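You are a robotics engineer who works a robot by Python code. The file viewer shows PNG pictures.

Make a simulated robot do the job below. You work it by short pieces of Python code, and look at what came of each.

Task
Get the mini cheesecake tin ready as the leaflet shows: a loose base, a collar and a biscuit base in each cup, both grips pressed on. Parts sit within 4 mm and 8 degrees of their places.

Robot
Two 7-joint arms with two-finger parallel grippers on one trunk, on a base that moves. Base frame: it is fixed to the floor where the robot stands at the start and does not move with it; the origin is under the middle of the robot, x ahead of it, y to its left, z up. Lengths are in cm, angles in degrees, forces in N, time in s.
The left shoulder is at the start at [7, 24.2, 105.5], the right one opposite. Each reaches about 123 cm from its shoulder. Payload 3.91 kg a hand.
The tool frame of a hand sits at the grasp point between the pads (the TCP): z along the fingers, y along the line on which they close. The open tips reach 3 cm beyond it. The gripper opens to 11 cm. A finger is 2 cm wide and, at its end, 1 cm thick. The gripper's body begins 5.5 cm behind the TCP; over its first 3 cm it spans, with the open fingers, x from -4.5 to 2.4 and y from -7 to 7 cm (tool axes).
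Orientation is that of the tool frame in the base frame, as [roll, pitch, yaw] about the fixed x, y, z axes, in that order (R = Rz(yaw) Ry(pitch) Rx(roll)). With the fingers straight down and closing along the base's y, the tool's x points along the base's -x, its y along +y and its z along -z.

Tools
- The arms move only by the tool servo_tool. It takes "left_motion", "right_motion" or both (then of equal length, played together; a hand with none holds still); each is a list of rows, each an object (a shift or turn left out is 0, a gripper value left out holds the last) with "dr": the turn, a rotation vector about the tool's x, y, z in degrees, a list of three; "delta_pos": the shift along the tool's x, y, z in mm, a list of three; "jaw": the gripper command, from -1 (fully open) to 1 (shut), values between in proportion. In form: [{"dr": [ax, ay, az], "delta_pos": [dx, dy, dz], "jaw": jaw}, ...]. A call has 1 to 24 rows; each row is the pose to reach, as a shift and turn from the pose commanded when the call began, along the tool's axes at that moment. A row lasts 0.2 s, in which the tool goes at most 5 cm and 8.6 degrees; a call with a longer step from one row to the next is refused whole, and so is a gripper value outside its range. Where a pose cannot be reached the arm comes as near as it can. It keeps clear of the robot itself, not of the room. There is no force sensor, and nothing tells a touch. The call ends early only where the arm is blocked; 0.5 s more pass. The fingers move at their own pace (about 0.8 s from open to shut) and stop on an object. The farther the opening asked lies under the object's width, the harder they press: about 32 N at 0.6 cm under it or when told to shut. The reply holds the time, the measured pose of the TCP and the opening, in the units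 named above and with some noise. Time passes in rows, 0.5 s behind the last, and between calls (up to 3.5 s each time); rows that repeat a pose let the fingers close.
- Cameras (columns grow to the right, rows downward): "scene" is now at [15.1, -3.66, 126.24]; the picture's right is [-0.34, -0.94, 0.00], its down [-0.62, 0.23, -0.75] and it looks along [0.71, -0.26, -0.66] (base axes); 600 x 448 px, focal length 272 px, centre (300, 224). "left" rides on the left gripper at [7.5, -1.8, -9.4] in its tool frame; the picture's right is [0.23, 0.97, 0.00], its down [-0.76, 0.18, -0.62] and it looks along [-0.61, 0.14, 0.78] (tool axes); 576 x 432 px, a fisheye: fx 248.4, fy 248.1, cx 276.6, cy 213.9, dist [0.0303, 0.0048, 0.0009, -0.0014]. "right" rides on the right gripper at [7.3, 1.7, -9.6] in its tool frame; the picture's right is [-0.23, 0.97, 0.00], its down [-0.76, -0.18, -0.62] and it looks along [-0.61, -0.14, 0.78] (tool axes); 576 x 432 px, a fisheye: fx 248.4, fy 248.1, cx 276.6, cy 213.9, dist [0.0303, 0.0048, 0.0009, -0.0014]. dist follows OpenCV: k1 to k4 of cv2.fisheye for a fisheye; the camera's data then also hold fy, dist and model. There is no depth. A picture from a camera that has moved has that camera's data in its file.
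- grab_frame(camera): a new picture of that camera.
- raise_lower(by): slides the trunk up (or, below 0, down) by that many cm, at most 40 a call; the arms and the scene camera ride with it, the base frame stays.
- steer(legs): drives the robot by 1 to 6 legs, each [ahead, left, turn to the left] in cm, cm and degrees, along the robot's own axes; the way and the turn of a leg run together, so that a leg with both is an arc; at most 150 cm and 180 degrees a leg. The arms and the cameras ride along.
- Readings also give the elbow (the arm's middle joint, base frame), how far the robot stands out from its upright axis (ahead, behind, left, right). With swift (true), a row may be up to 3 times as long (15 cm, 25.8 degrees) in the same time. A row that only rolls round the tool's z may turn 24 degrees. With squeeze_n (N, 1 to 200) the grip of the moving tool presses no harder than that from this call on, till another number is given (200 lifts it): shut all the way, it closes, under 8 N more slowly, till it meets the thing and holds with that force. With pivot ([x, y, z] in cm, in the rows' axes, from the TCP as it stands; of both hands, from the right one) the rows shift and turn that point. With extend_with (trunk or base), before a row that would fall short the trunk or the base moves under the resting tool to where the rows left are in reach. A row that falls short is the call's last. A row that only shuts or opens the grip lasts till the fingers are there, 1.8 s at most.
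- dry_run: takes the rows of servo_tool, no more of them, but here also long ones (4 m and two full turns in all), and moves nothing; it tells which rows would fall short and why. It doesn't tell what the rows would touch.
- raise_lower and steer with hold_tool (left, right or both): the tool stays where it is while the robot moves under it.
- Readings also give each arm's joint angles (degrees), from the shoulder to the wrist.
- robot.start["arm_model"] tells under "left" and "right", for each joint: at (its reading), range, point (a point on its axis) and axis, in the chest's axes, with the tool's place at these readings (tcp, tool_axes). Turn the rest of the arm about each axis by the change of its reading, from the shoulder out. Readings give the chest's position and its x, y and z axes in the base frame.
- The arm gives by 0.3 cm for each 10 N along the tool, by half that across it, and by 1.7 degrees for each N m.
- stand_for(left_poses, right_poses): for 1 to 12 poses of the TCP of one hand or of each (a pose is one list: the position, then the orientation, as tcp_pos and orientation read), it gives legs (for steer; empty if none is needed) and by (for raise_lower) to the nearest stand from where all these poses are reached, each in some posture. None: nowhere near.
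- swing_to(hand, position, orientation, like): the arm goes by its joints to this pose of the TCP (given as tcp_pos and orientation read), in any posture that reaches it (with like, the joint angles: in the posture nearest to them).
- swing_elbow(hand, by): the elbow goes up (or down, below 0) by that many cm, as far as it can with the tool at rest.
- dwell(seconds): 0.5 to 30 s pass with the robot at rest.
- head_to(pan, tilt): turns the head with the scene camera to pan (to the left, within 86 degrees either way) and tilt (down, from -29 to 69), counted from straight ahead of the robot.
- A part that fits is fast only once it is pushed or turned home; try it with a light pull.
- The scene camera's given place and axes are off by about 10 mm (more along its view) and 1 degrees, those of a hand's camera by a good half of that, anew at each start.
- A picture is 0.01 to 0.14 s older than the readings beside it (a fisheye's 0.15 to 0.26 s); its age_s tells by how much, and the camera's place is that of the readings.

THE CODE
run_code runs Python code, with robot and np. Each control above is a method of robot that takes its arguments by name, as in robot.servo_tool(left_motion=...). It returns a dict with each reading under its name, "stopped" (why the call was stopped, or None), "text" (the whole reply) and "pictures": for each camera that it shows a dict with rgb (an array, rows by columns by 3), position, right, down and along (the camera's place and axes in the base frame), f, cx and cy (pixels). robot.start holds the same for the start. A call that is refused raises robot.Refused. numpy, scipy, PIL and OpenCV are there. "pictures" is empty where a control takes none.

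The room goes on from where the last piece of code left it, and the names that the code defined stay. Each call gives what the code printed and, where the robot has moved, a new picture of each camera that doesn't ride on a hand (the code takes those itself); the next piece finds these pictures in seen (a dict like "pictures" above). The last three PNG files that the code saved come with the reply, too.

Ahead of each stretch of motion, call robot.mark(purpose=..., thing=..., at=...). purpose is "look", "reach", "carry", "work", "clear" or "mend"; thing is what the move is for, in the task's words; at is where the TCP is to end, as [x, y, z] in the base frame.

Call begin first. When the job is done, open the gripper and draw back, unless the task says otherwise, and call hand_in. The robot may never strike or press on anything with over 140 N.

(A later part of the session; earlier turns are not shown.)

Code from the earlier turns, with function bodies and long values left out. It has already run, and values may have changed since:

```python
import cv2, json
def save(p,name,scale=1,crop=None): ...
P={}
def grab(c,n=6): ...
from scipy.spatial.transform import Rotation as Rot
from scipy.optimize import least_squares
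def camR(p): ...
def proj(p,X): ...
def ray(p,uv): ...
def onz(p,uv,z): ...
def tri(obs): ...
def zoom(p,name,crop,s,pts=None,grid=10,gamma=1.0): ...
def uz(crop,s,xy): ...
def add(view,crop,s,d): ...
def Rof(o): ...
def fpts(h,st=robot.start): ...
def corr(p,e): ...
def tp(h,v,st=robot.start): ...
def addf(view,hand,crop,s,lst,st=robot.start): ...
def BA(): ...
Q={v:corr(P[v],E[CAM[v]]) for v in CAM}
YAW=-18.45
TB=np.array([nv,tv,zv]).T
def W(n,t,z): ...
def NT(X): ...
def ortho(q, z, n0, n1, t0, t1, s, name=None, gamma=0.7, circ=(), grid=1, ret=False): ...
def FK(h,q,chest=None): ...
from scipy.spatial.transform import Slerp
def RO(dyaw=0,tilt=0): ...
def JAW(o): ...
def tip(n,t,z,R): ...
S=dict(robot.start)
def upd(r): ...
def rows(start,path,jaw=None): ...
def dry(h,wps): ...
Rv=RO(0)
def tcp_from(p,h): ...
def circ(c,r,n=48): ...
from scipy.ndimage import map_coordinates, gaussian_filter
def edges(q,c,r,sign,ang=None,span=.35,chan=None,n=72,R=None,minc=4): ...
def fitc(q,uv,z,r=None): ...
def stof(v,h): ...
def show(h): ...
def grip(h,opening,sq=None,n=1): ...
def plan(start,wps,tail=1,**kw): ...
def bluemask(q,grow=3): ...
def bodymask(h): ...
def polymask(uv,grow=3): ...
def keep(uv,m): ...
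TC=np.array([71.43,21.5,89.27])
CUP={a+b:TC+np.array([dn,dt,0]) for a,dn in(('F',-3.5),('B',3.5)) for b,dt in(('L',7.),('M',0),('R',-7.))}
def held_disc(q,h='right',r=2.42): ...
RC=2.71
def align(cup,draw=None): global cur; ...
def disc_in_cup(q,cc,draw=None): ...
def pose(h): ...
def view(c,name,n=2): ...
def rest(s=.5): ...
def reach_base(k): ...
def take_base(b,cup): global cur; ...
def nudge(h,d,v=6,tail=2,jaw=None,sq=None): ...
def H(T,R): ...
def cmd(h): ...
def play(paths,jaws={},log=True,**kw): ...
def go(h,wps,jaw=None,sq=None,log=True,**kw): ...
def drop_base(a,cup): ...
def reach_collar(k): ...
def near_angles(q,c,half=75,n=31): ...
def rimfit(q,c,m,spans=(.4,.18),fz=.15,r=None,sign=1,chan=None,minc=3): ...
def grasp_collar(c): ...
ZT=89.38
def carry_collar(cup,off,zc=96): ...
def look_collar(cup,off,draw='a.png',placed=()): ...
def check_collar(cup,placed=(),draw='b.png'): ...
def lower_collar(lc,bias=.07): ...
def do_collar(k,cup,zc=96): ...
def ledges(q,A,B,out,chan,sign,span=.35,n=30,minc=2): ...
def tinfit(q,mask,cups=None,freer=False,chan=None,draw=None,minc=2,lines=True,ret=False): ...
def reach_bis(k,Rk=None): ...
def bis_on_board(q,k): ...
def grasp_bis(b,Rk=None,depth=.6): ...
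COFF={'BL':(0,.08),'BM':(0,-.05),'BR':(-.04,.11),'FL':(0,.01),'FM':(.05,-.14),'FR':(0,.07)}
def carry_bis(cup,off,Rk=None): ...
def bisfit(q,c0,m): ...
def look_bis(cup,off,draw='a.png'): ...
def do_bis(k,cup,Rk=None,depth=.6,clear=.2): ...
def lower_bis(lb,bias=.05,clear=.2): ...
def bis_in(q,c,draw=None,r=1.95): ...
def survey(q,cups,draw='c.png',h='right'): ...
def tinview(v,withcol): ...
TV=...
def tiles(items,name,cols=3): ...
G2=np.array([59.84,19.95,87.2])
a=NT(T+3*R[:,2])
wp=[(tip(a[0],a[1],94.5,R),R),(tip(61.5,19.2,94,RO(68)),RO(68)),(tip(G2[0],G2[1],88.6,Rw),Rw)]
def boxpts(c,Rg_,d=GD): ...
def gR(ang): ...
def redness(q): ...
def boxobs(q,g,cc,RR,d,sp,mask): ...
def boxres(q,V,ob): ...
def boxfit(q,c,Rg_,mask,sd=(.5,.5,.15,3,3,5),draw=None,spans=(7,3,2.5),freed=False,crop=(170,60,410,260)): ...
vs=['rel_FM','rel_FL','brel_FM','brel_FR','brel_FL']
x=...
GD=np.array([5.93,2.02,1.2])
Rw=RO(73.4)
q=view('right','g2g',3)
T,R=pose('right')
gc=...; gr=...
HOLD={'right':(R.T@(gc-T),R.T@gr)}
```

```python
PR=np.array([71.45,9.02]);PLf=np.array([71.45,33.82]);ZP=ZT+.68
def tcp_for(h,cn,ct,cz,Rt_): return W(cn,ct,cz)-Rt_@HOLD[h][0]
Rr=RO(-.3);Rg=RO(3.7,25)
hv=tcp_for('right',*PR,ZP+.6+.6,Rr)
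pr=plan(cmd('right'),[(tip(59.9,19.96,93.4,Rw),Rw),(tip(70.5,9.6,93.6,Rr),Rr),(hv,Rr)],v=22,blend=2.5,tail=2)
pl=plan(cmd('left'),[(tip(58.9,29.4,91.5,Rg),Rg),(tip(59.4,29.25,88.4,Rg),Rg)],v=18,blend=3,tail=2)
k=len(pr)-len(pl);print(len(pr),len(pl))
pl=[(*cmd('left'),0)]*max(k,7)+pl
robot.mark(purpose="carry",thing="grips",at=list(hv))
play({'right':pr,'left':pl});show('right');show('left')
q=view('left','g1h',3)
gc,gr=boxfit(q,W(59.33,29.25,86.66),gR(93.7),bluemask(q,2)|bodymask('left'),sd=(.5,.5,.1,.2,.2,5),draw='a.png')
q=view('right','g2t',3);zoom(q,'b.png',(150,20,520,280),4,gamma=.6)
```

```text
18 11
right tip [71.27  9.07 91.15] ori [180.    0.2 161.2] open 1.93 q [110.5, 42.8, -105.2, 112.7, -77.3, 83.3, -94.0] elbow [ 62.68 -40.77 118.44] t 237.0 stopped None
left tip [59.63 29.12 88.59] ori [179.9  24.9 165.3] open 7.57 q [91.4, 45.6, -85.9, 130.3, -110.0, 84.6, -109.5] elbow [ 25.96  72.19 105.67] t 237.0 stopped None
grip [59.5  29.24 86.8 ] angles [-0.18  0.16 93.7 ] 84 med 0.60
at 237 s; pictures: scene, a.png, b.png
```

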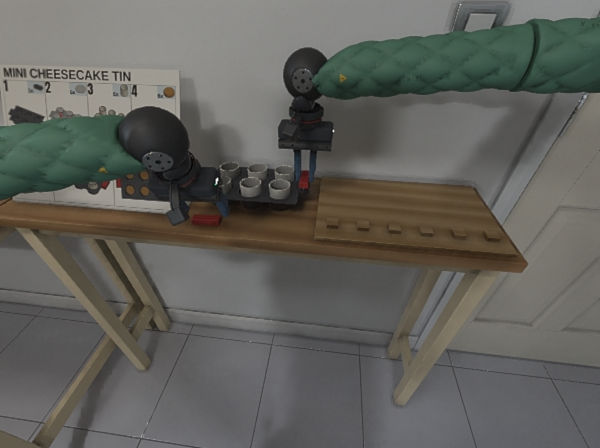

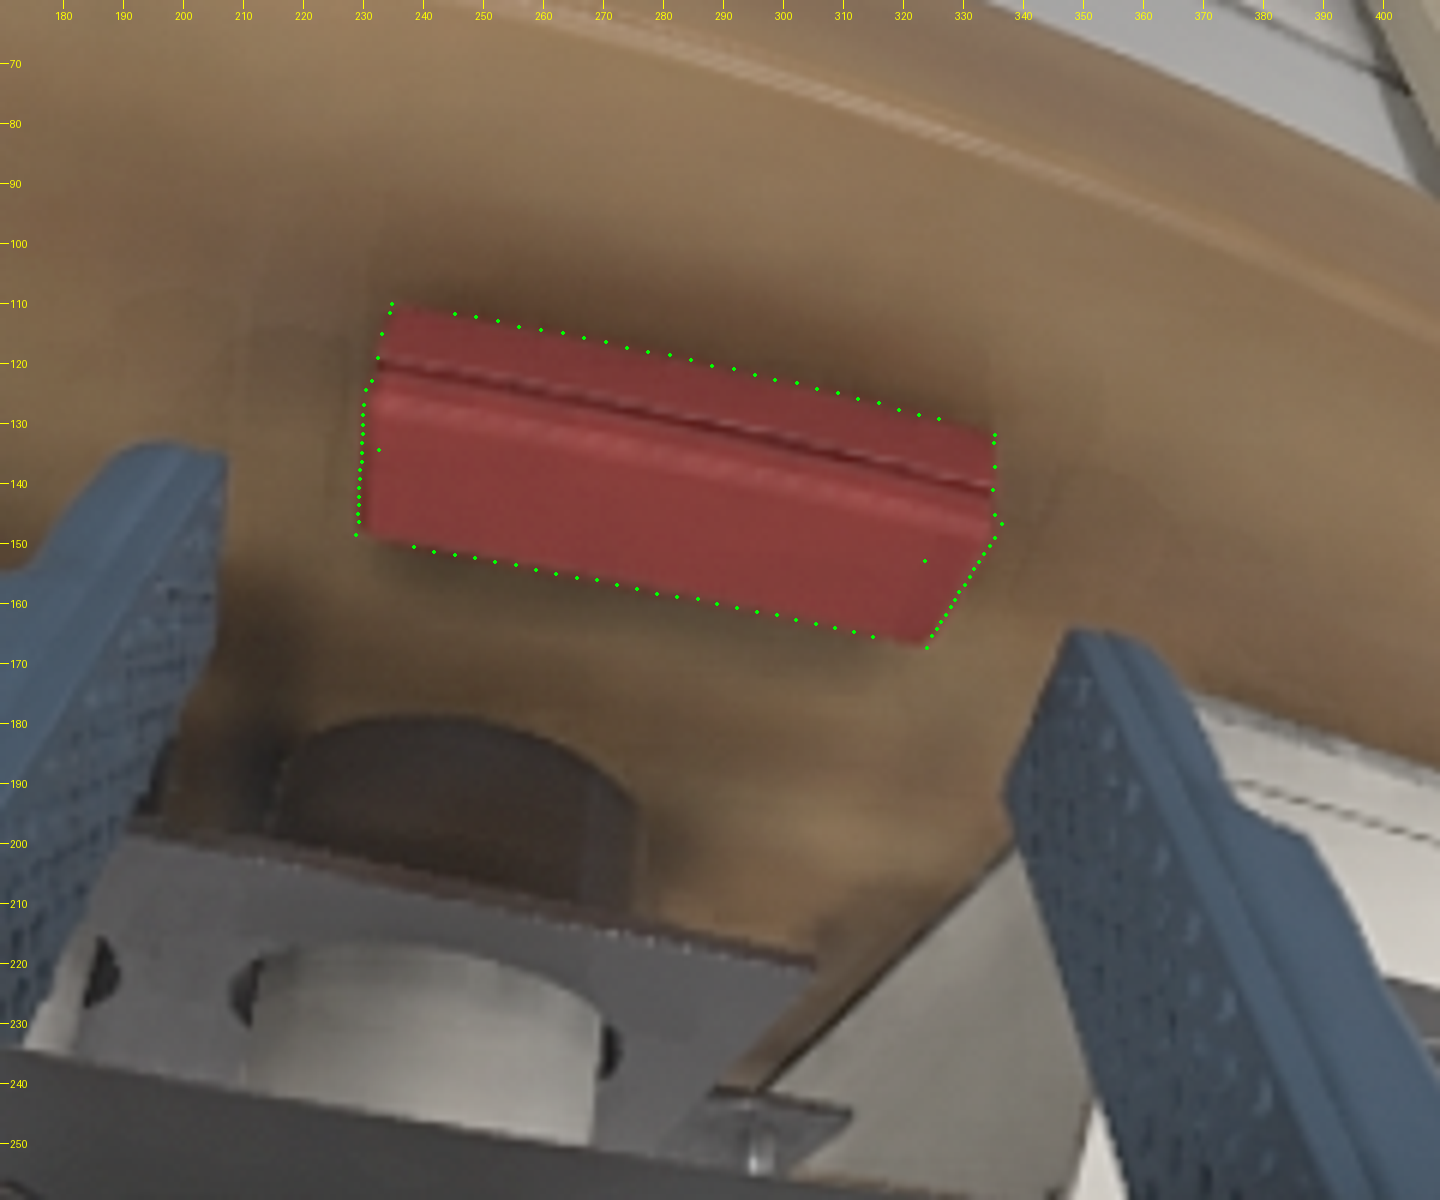

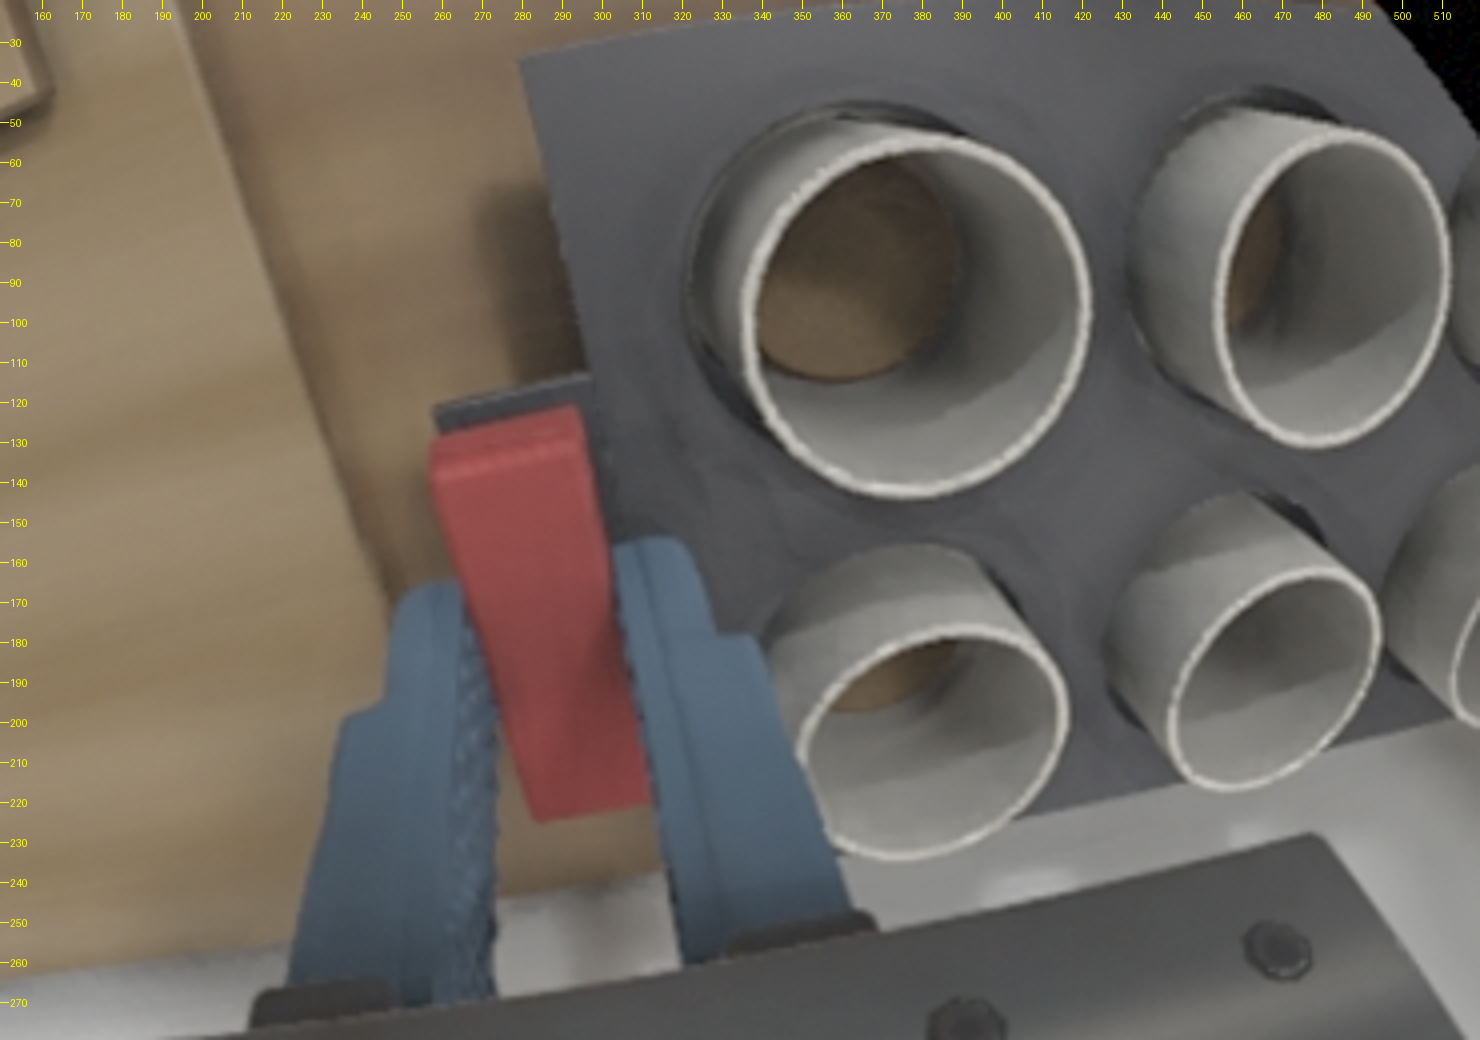

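```python
dv=.7*(pose('left')[0]-cmd('left')[0]);print(NT(dv))
g=NT(gc);tg=tip(g[0]+.15,g[1],g[2]+.03,Rg)-dv
robot.mark(purpose="reach",thing="grip",at=list(tg))
go('left',[(tg,Rg)],v=7,tail=0)
grip('left',0,200,n=2);show('left')
q=view('left','g1g',3);T,R=pose('left')
gc,gr=boxfit(q,gc,gR(93.7),bluemask(q,2)|bodymask('left'),sd=(.5,.5,.15,.5,.5,2),draw='a.png',spans=(5,2.5))
HOLD['left']=(R.T@(gc-T),R.T@gr);print(HOLD['left'][0],NT(gc-T-3*R[:,2]))
```

```text
[ 0.07 -0.05  0.06]
left tip [59.5  29.29 86.59] ori [179.9  25.  165.2] open 7.57 q [90.1, 45.8, -86.7, 130.4, -111.9, 83.9, -109.4] elbow [ 25.93  72.33 105.09] t 237.9 stopped None
   read - aim [-0.08 -0.01 -0.18]
left tip [59.5  29.25 86.57] ori [-180.    24.8  165.4] open 5.93 q [90.0, 45.8, -86.7, 130.3, -111.7, 83.9, -109.4] elbow [ 25.6   72.23 104.99] t 238.9 stopped None
grip [60.09 29.28 86.53] angles [ 0.15  0.07 93.99] 47 med 0.41 
[-0.52 -0.01  3.28] [ 0.59  0.03 -0.04]
at 239 s; pictures: scene, a.png
```

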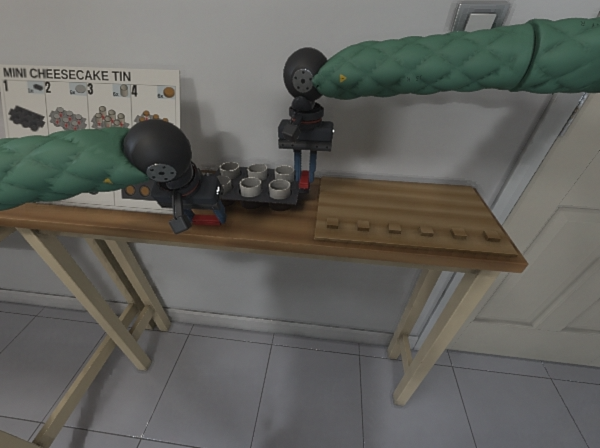

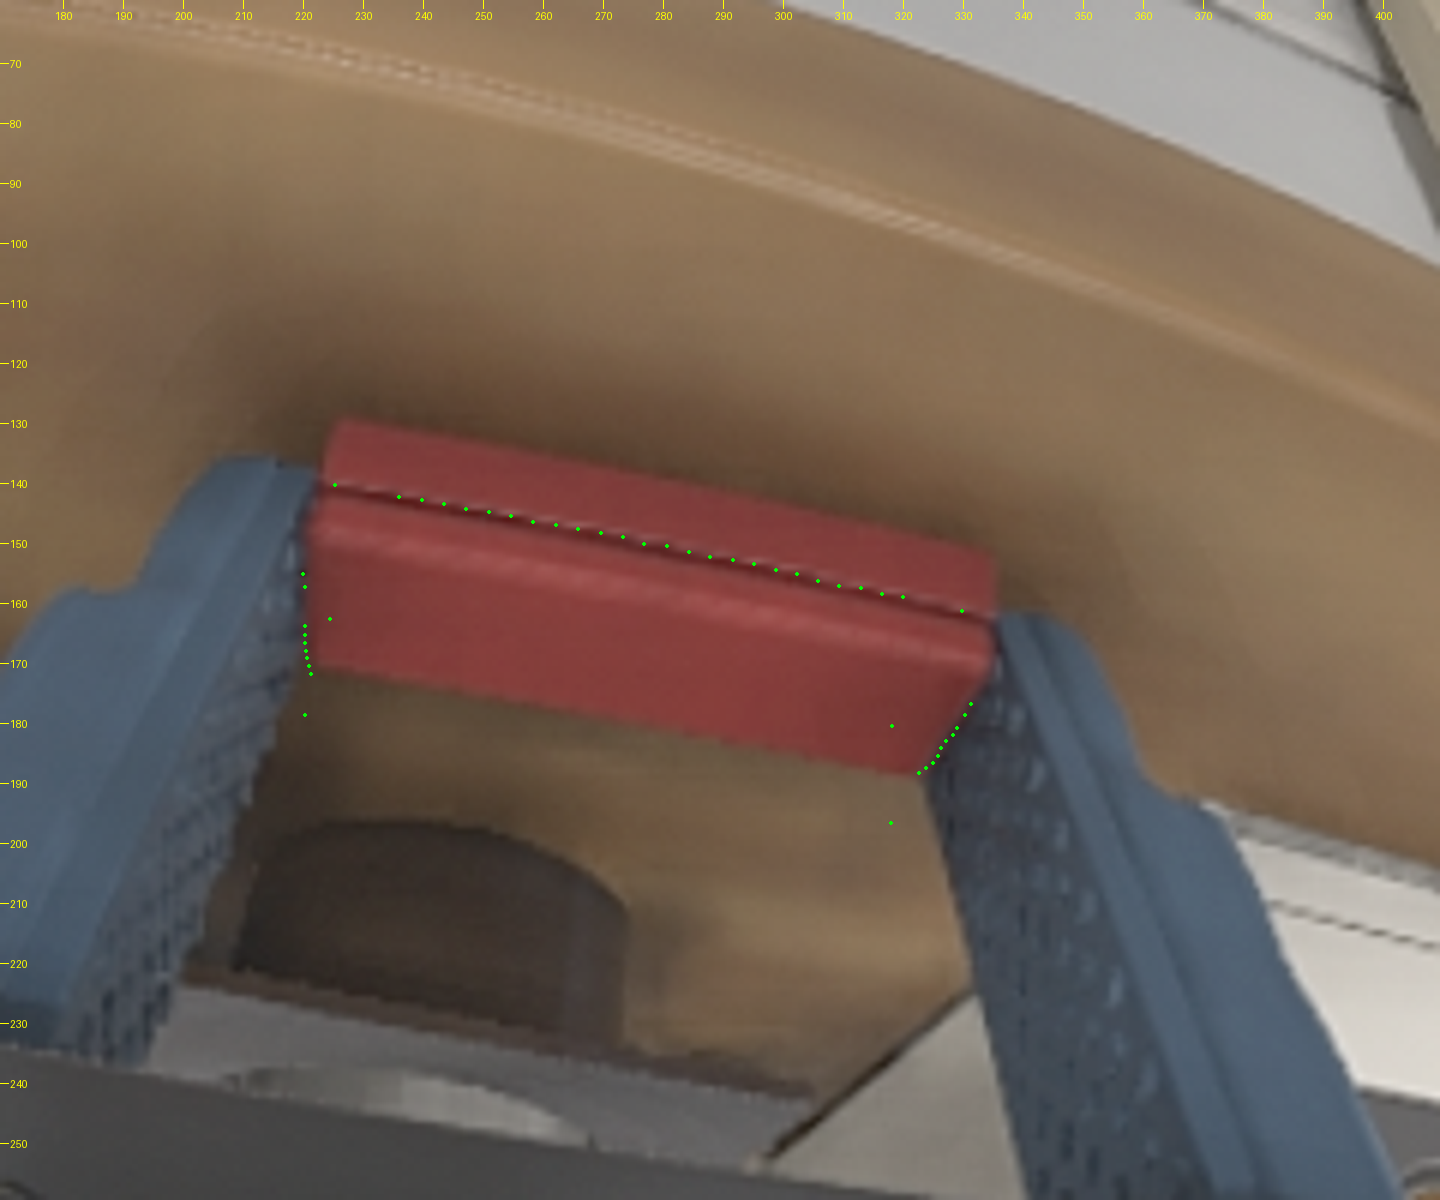

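```python
gc,gr=boxfit(q,W(59.33,29.27,86.62),gR(93.8),bluemask(q,2)|bodymask('left'),sd=(.5,.5,.15,.5,.5,2),draw='a.png',spans=(4,2.5))
HOLD['left']=(R.T@(gc-T),R.T@gr);print(HOLD['left'][0],NT(gc-T-3*R[:,2]))
Rl=RO(89.7,25)
hvl=tcp_for('left',*PLf,ZP+.7+.6,Rl)
wpl=[(tip(59.5,29.25,93.7,Rg),Rg),(tip(68.5,31,93.8,RO(78,25)),RO(78,25)),(hvl+[0,0,2.2],Rl),(hvl,Rl)]
dry('left',wpl+[(hvl-[0,0,2.2],Rl)])
# least-change IK along the path, to see where the forearm passes
def ik_track(h,path):
    qv=np.array(S[h+'_joint angles'],float);p0=FK(h,qv,S);dT=pose(h)[0]-p0[0];out=[]
    for p,Rn,u in path:
        q0=qv.copy()
        def f(x):
            T,R,_=FK(h,x,S);return np.r_[(T+dT-p)*10,np.degrees(Rot.from_matrix(R.T@Rn).as_rotvec())*5,(x-q0)*.02]
        qv=least_squares(f,qv).x;out.append((qv,FK(h,qv,S)[2]+dT))
    return out
def leaf_dist(X):
    x=NT(X);a=np.array([61,86.]);b=np.array([76.4,112.2]);u=np.clip((x[[0,2]]-a)@(b-a)/((b-a)@(b-a)),0,1)
    return np.hypot(np.linalg.norm(x[[0,2]]-a-u*(b-a)),max(0,36.2-x[1]))
pl=plan(cmd('left'),wpl,v=20,blend=2.5,tail=2)
for (qv,J),(p,Rn,u) in list(zip(ik_track('left',pl),pl))[::2]:
    body=min(leaf_dist(p+Rn@np.array([x,y,z])) for x in(-4.5,2.4) for y in np.linspace(-5.7,5.7,9) for z in(-5.5,-8.5,-11))
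    print(qv.round(0),NT(J[3]).round(0),'forearm axis %.1f body %.1f'%(min(leaf_dist(J[3]+(J[5]-J[3])*f) for f in np.linspace(0,1,30)),body))
```

```text
grip [59.19 29.21 86.55] angles [-1.01  0.29 93.86] 74 med 0.41 
[ 0.29 -0.02  2.88] [-0.31 -0.04 -0.01]
left every row is in reach
[  91.   46.  -86.  130. -110.   85. -110.] [ 27.  73. 105.] forearm axis 21.6 body 7.0
[  95.   45.  -83.  129. -105.   87. -110.] [ 27.  72. 108.] forearm axis 24.1 body 9.7
[  96.   42.  -84.  126. -106.   93.  -97.] [ 29.  71. 108.] forearm axis 23.2 body 9.5
[  96.   39.  -85.  123. -106.   98.  -84.] [ 32.  69. 109.] forearm axis 21.7 body 8.6
[  96.   36.  -86.  119. -106.  103.  -72.] [ 34.  67. 109.] forearm axis 19.9 body 7.5
[  96.   33.  -86.  114. -104.  108.  -61.] [ 36.  65. 109.] forearm axis 17.8 body 6.4
[  96.   30.  -87.  109. -102.  112.  -49.] [ 38.  64. 109.] forearm axis 15.5 body 5.4
[  96.   29.  -87.  102. -100.  114.  -42.] [ 39.  63. 109.] forearm axis 11.8 body 2.5
[  95.   29.  -88.  101. -101.  114.  -40.] [ 39.  63. 108.] forearm axis 9.9 body 1.6
[  94.   29.  -88.  101. -101.  113.  -40.] [ 39.  63. 108.] forearm axis 9.7 body 1.6
at 239 s; pictures: scene, a.png
```

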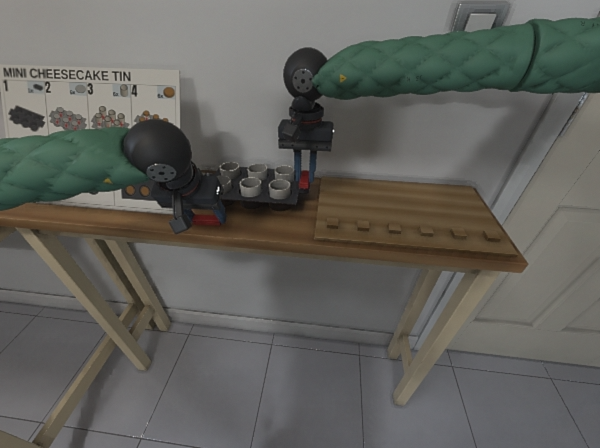

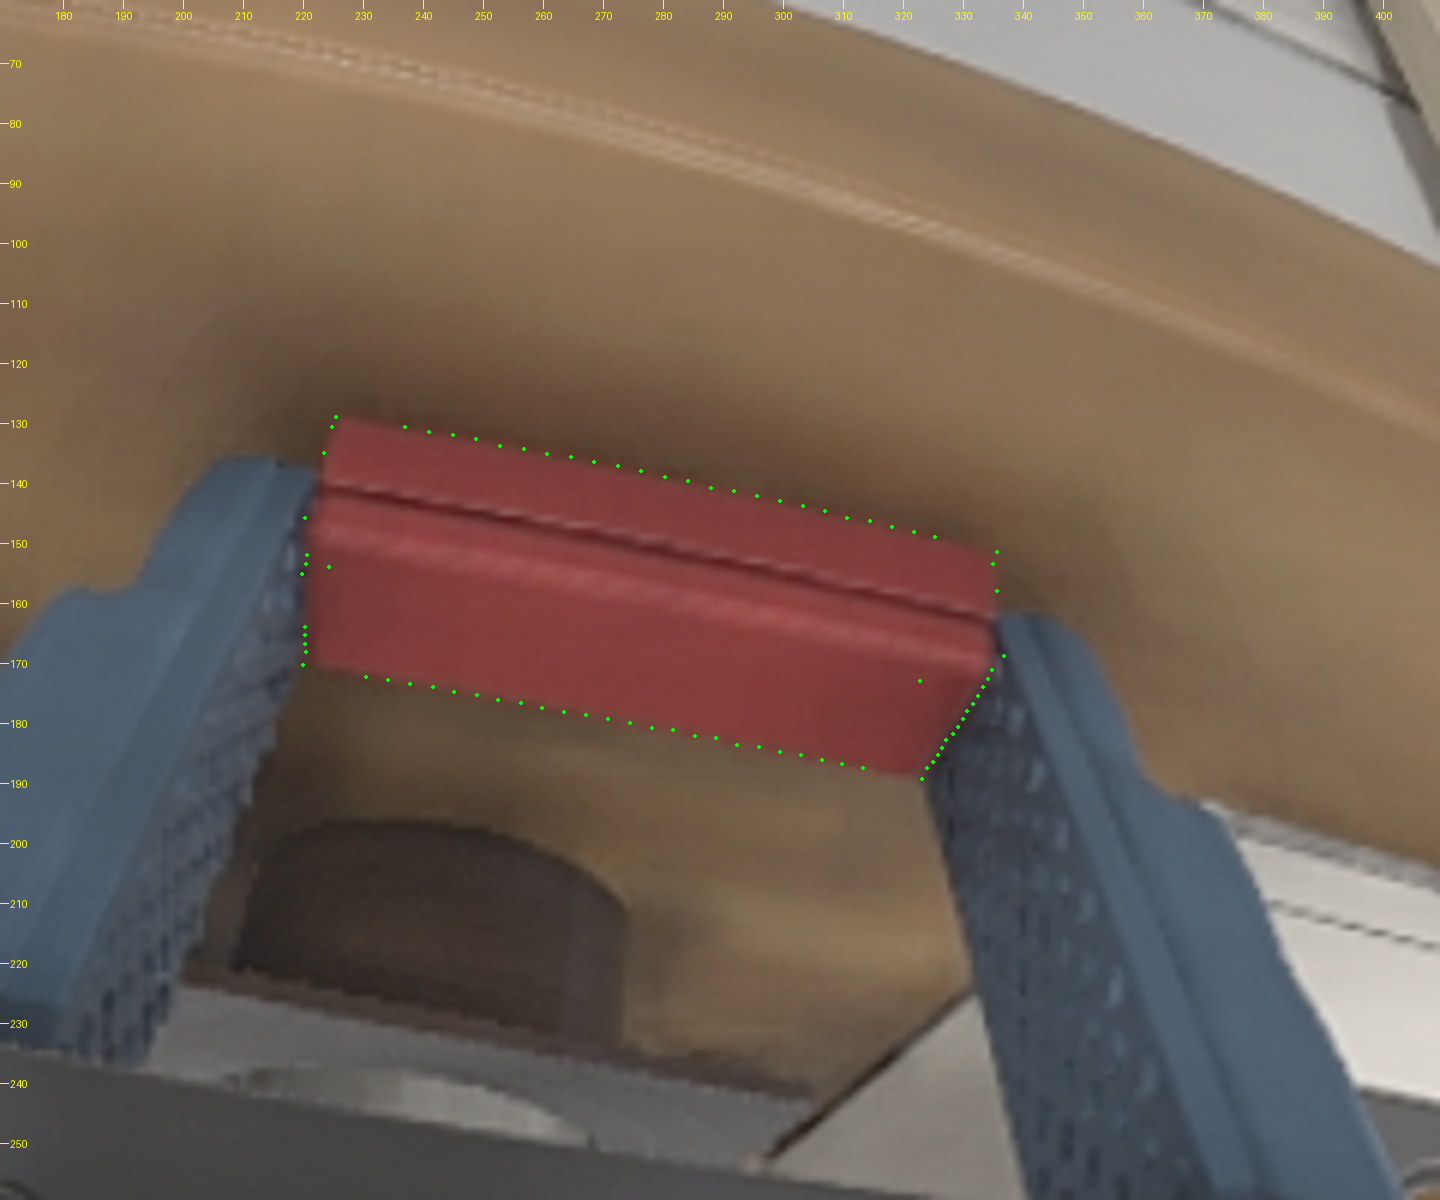

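```python
robot.mark(purpose="carry",thing="grip",at=list(hvl))
play({'left':pl});show('left');show('right');print(NT(pose('left')[0]-hvl))
q=view('left','g1t',4);zoom(q,'a.png',(100,0,460,260),4,gamma=.6)
q=view('right','g2t',4)
view('scene','tmp');zoom(P['tmp'],'b.png',(100,30,380,240),5,gamma=.7)
```

```text
left tip [71.47 33.9  91.34] ori [-179.9   25.  -109.1] open 5.93 q [108.9, 27.5, -106.2, 101.4, -91.0, 99.3, -38.5] elbow [ 36.79  61.12 119.59] t 243.3 stopped None
right tip [71.36  8.98 91.06] ori [179.9   0.2 161.2] open 1.93 q [111.1, 42.8, -105.9, 112.9, -77.0, 82.8, -94.0] elbow [ 62.78 -40.38 118.91] t 243.3 stopped None
[ 0.02 -0.23 -0.03]
at 243 s; pictures: scene, a.png, b.png
```

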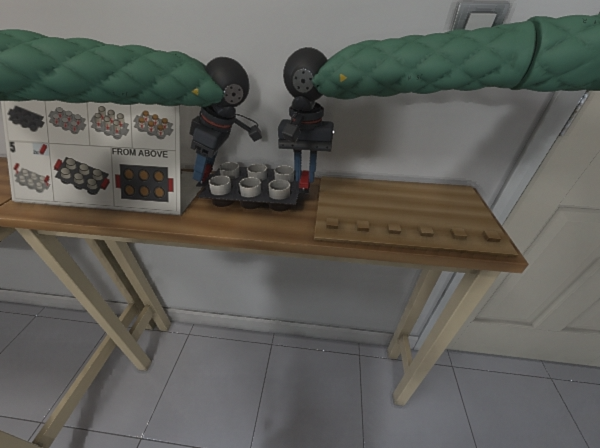

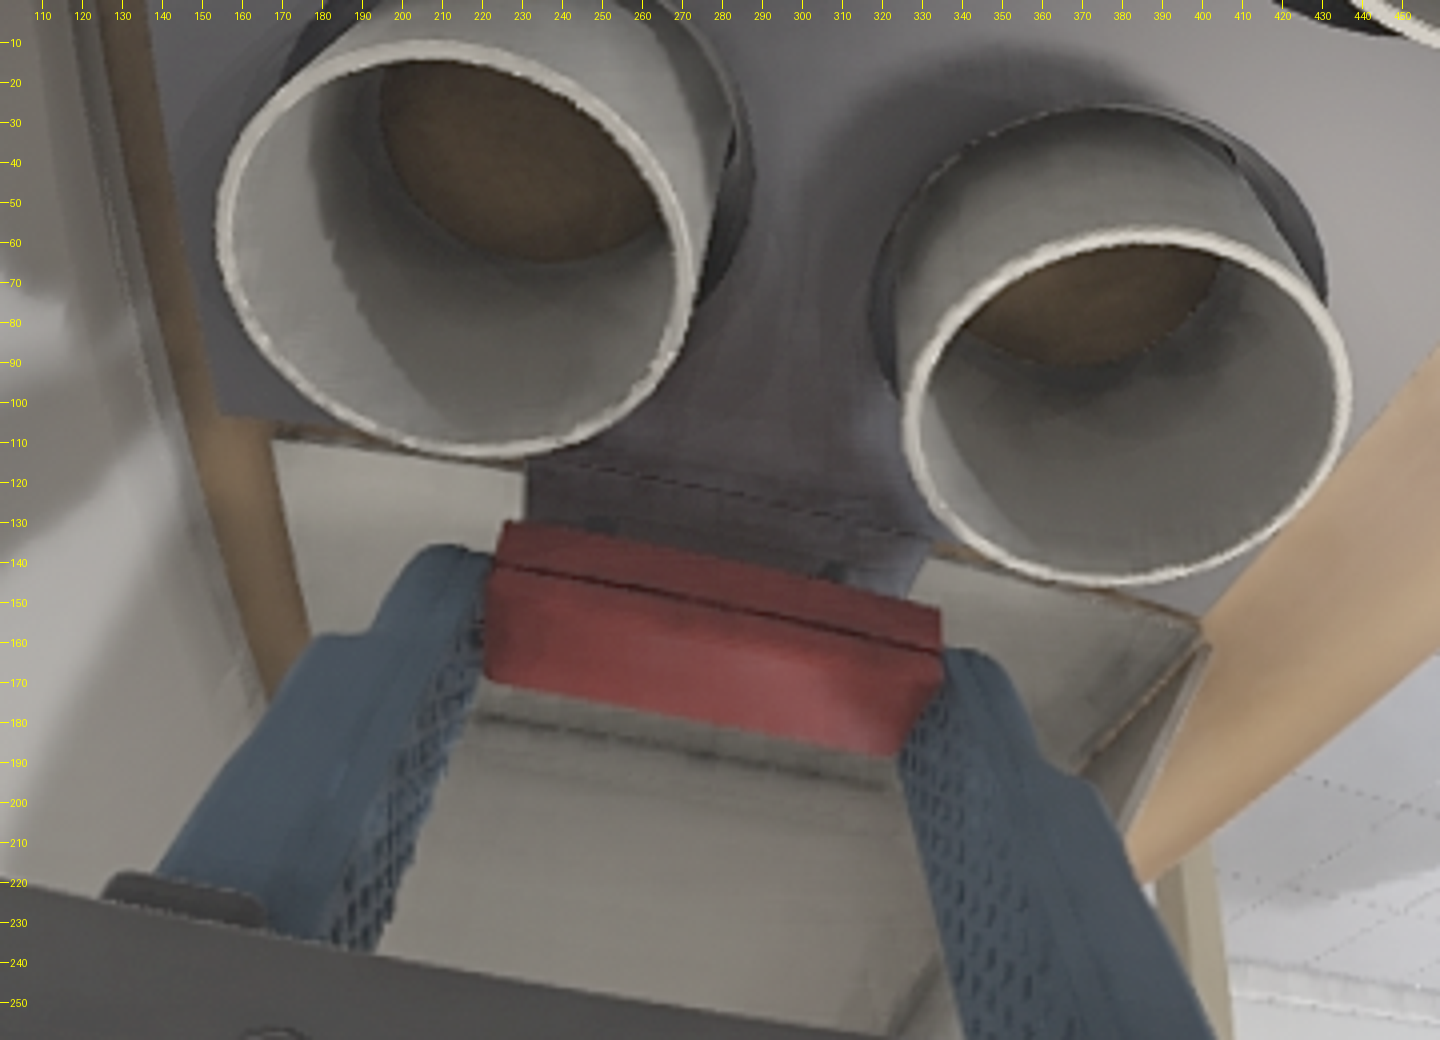

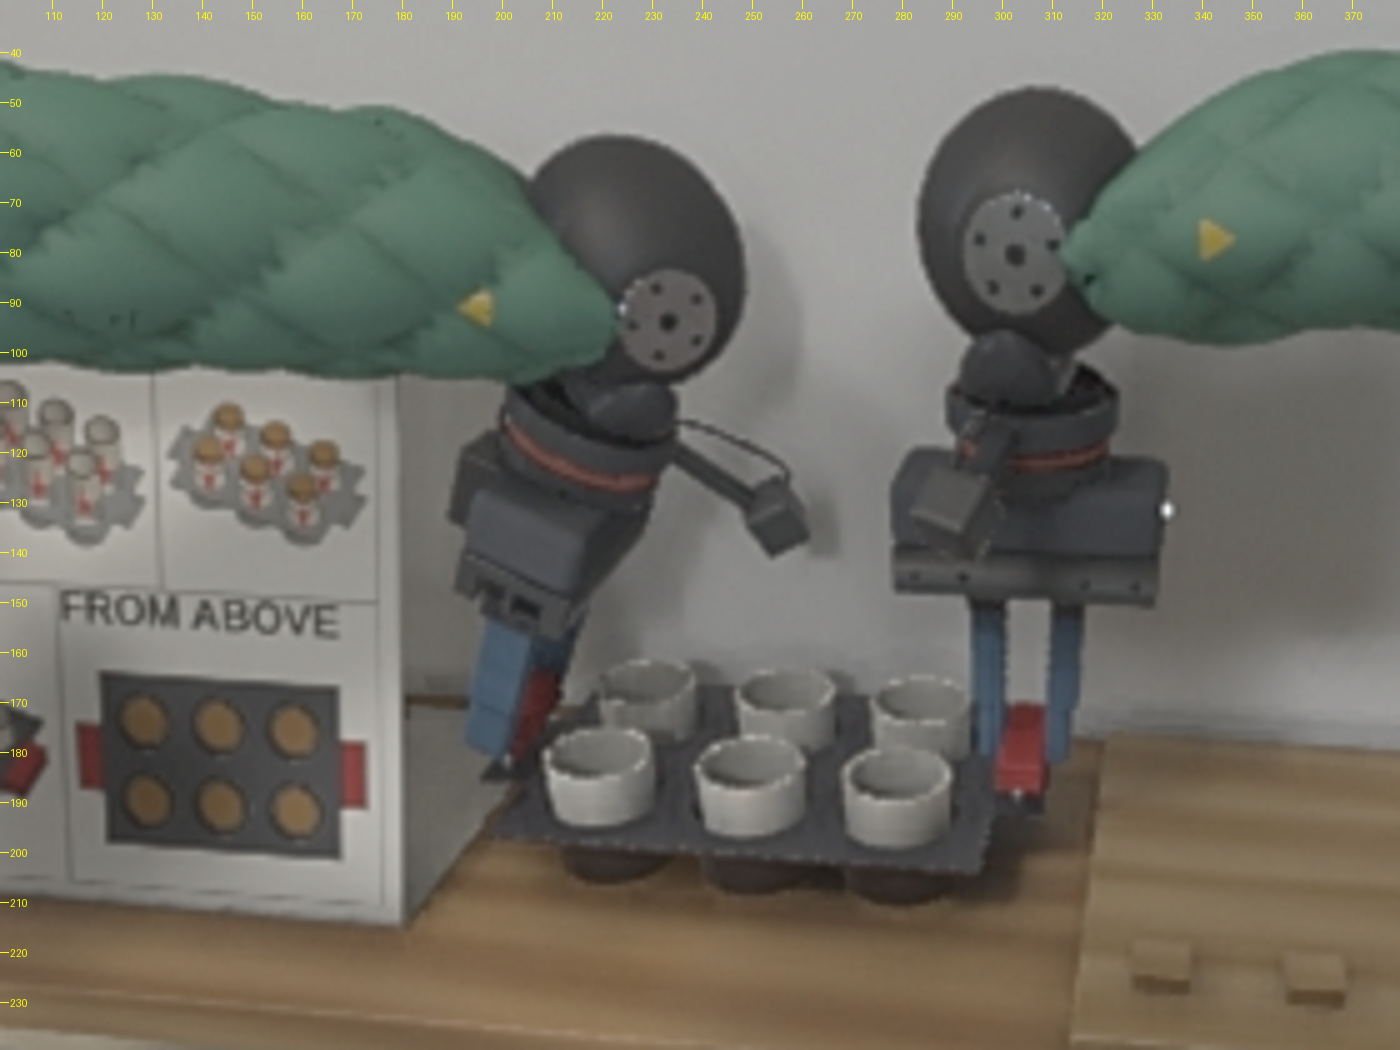

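```python
COFF.update(BL=(-.02,.05),BM=(-.01,-.07),BR=(-.09,.13),FL=(-.01,-.02),FM=(.04,-.15),FR=(-.02,.07))
O0=W(71.45,21.42,ZT);CL={k:CUP[k]-TC for k in CUP}
LN=[((-7.52,-11),(-7.52,11),(-1,0),-.1)]+[((7.52,-11),(7.52,11),(1,0),0)]
for s in(1,-1):
    LN+=[((-7.4,s*11.16),(-3.2,s*11.16),(0,s),0),((3.2,s*11.16),(7.4,s*11.16),(0,s),0),((-2.95,s*11.3),(-2.95,s*13.4),(-1,0),0),((2.95,s*11.3),(2.95,s*13.4),(1,0),0),((-2.8,s*13.52),(2.8,s*13.52),(0,s),0)]
def tinfit2(q,h,x0=None,draw=None,crop=(100,0,520,280),sdr=.15,dscale=3):
    red=cv2.dilate((redness(q)>22).astype(np.uint8),np.ones((7,7),np.uint8))>0
    base=bluemask(q,2)|bodymask(h)|red
    x=np.r_[0,0,0,.2,-.1,-.3] if x0 is None else x0.copy()
    def mod(x): return Rot.from_rotvec(np.radians(x[3:6])).as_matrix(),O0+TB@x[:3]
    for span in(.45,.22,.15):
        R,o=mod(x);L=lambda n,t,z:o+R@W(n,t,z)
        m=base.copy()
        for k in CL:
            if np.linalg.norm(L(*CL[k])-q['position'])<24:
                c=CL[k][:2]+COFF[k];m|=polymask(proj(q,np.vstack([circ(L(*c,2.06),2.42),circ(L(*c,0),2.42)])),1)
        CE=[];LE=[]
        for k in CL:
            if np.linalg.norm(L(*CL[k])-q['position'])>21: continue
            for lc,r,mm,w in[(np.r_[CL[k][:2],0],RC,m,.025),(np.r_[CL[k][:2]+COFF[k],2.06],2.2,base,.04)]:
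                uv=keep(edges(q,L(*lc),r,1,span=span,minc=2),mm);uv=uv[np.hypot(*(uv-[276.6,213.9]).T)<278]
                if len(uv)>3: CE.append((W(*lc),r,uv,ray(q,uv),w))
        for A,B,d,_ in LN:
            z=-.2 if (q['position']-L(*A,0))@W(*d,0)>0 else 0     # the sheet's lower edge where its side shows
            ob=[]
            for ch in((1,0,-1),(1/3,1/3,1/3)):
                ob.append(keep(ledges(q,L(*A,z),L(*B,z),R@W(*d,0),ch,1,span=span,n=max(8,int(np.hypot(A[0]-B[0],A[1]-B[1])*3)),minc=2 if ch[1]==0 else 8),m))
            uv=max(ob,key=len)
            if len(uv)>2: LE.append((W(*A,z),W(*d,0),uv,ray(q,uv)))
        def parts(x):
            R,o=mod(x);r=[]
            for lc,rr,uv,d,w in CE:
                c=o+R@lc;t=((c-q['position'])@R[:,2])/(d@R[:,2]);r.append((np.linalg.norm(q['position']+d*t[:,None]-c,axis=1)-rr)/w*14/t)
            for A,dd,uv,d in LE:
                c=o+R@A;t=((c-q['position'])@R[:,2])/(d@R[:,2]);r.append((q['position']+d*t[:,None]-c)@(R@dd)/.03*14/t)
            return r
        x=least_squares(lambda x:np.r_[np.arcsinh(np.concatenate(parts(x))),(x[3:6]-[.1,0,-.3])/sdr],x).x
    R,o=mod(x);e=np.abs(np.concatenate(parts(x)))
    print(h,'tin',x,'n',len(e),'med %.2f'%np.median(e),'lines',[(tuple(NT(l[0])[:2].round(1).tolist()),round(float(np.median(r))*.03,2)) for l,r in zip(LE,parts(x)[len(CE):])] if draw else '')
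    p=dict(q);p['position']=R.T@(q['position']-o)+O0;p['right'],p['down'],p['along']=(R.T@camR(q)).T
    p['pts']=np.vstack([c[2] for c in CE]+[l[2] for l in LE])[e<3];p['x']=x;p['toTin']=(R,o)
    return p
PIN={'left':W(71.45,33.82,ZT),'right':W(71.45,9.02,ZT)}
def measure(h,draw=None,x0=None,n=4,name=None):
    q=view(h,name or 'm_'+h,n);T,R=pose(h);p=tinfit2(q,h,x0,draw);Rt_,o=p['toTin']
    c0=Rt_.T@(T+R@HOLD[h][0]-o)+O0;g0=Rt_.T@R@HOLD[h][1]
    gc,gr=boxfit(p,c0,g0,bluemask(q,2)|bodymask(h),sd=(.15,.15,.15,.4,.4,1),spans=(3,2.2))
    d=NT(gc-PIN[h])-[0,0,.6];ang=Rot.from_matrix(TB.T@gr).as_euler('xyz',degrees=True);yaw=(ang[2]+90)%180-90
    print('   %s grip: off n %.2f t %.2f, bottom over tab %.2f, yaw %.1f'%(h,*d,yaw),'| vs held',NT(gc-c0))
    if draw:
        pins=np.vstack([circ(PIN[h]+W(s*1.79,0,0),.25,12) for s in(-1,1)])
        zoom(q,draw,(130,0,490,260),4,np.vstack([p['pts'],proj(p,boxpts(gc,gr)),proj(p,pins)]),gamma=.6)
    return d,yaw,p
ml=measure('left','a.png');mr=measure('right','b.png')
```

```text
left tin [ 0.03  0.13 -0.   -0.03  0.36 -0.12] n 252 med 0.50 lines [((-7.5, -11.0), 0.01), ((7.5, -11.0), -0.01), ((-7.4, 11.2), -0.06), ((3.2, 11.2), -0.03), ((-3.0, 11.3), -0.01), ((2.9, 11.3), -0.02)]
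grip [71.41 33.58 91.25] angles [ -1.76   0.32 179.42] 84 med 0.43 
   left grip: off n -0.04 t -0.24, bottom over tab 1.27, yaw -0.6 | vs held [-0.    0.13 -0.1 ]
right tin [-0.03 -0.02  0.08  0.11  0.14 -0.43] n 438 med 0.51 lines [((-7.5, -11.0), 0.02), ((7.5, -11.0), 0.0), ((-7.4, -11.2), -0.03), ((-2.9, -11.3), 0.02)]
grip [71.39  9.06 91.33] angles [-0.18 -0.95  0.22] 54 med 0.43 
   right grip: off n -0.06 t 0.04, bottom over tab 1.35, yaw 0.2 | vs held [-0.12  0.04  0.11]
at 243 s; pictures: a.png, b.png
```

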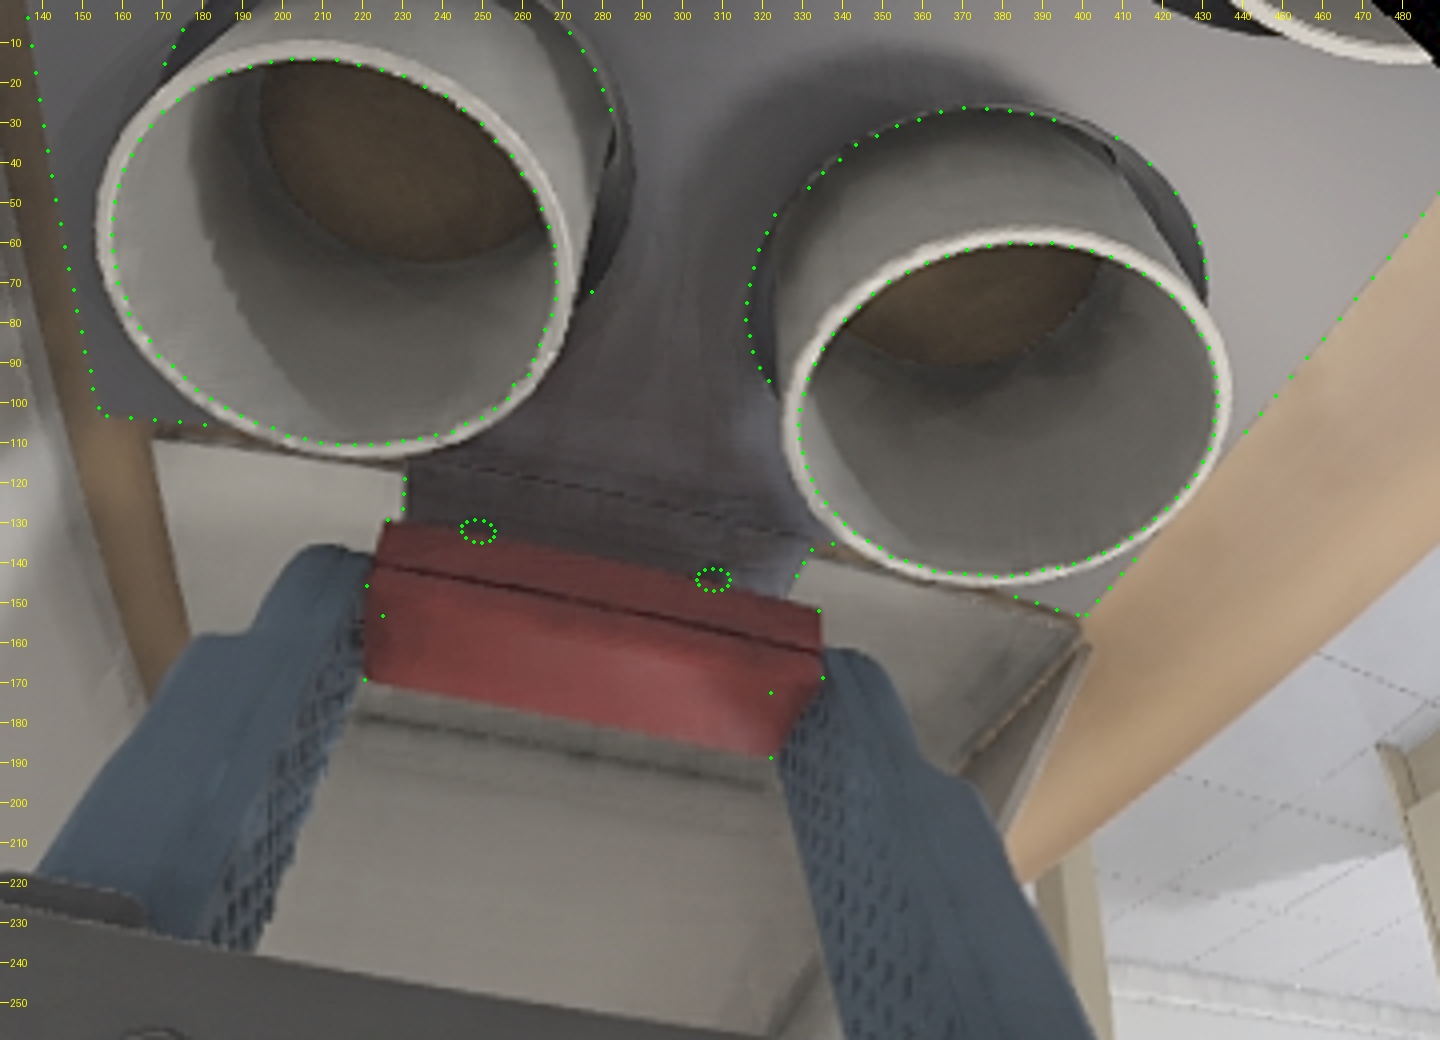

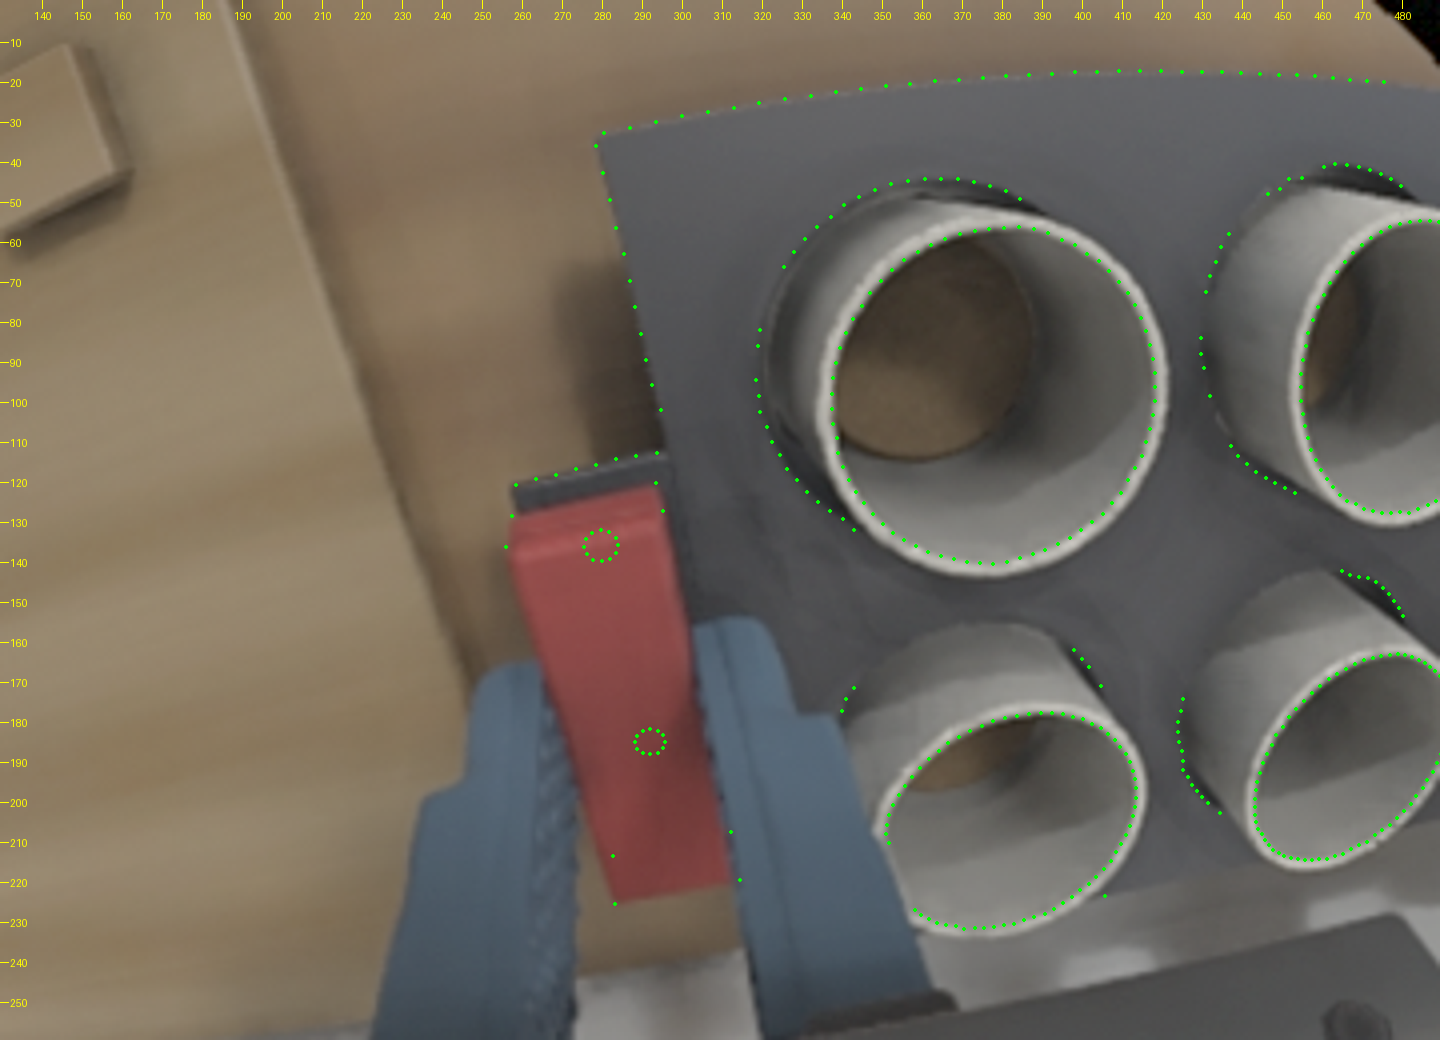

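```python
def both(dl,dr_,yl=0,yr=0,v=3,tail=3,log=True,pre=None):
    ps={}
    for h,d,y in(('left',dl,yl),('right',dr_,yr)):
        T,R=cmd(h);Ry=Rot.from_euler('z',y,degrees=True).as_matrix();c=T+R@HOLD[h][0]
        ps[h]=plan((T,R),[(c+W(*d)-Ry@R@HOLD[h][0],Ry@R)],v=v,tail=0)
    N=max(len(p) for p in ps.values())
    for h,p in ps.items():   # same pace for both
        T,R=cmd(h);Tn,Rn,_=p[-1];sl=Slerp([0,1],Rot.from_matrix([R,Rn]))
        ps[h]=[(T+(Tn-T)*f,sl(f).as_matrix(),f) for f in np.arange(1,N+1)/N];ps[h]+=[ps[h][-1]]*tail
    play(ps,log=log)
    for h in ps: show(h);print('   read - aim',NT(pose(h)[0]-ps[h][-1][0]))
robot.mark(purpose="carry",thing="grips",at=list(tcp_for('left',*PLf,ZT+.9,Rl)))
both((.04,.22,-.4),(.02,-.04,-.4),yl=.4,yr=-.1)
ml=measure('left','a.png',ml[2]['x']);mr=measure('right','b.png',mr[2]['x'])
```

```text
left tip [71.51 34.13 90.96] ori [-180.    25.1 -108.5] open 5.93 q [108.7, 27.5, -106.4, 101.2, -91.1, 99.2, -38.3] elbow [ 36.78  60.94 119.66] t 244.4 stopped None
   read - aim [ 0.03 -0.11 -0.01]
right tip [71.49  8.86 90.7 ] ori [179.9   0.2 161.2] open 1.93 q [110.9, 42.8, -106.0, 112.9, -77.3, 82.6, -94.0] elbow [ 62.79 -40.85 118.69] t 244.4 stopped None
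   read - aim [ 0.06 -0.11  0.06]
left tin [ 0.01  0.08  0.06  0.05  0.29 -0.05] n 242 med 0.50 lines [((-7.5, -11.0), 0.0), ((7.5, -11.0), -0.01), ((-7.4, 11.2), -0.07), ((3.2, 11.2), -0.04), ((-3.0, 11.3), 0.01)]
grip [71.49 33.88 90.78] angles [  -1.81    0.24 -179.91] 84 med 0.37 
   left grip: off n 0.04 t 0.06, bottom over tab 0.80, yaw 0.1 | vs held [-0.    0.13 -0.11]
right tin [ 0.05 -0.07  0.12  0.14  0.08 -0.44] n 436 med 0.53 lines [((-7.5, -11.0), 0.02), ((7.5, -11.0), 0.01), ((-7.4, -11.2), -0.03), ((-2.9, -11.3), 0.02)]
grip [71.45  9.   90.94] angles [-0.24 -0.85  0.18] 52 med 0.46 
   right grip: off n -0.00 t -0.02, bottom over tab 0.96, yaw 0.2 | vs held [-0.13  0.05  0.12]
at 244 s; pictures: scene, a.png, b.png
```

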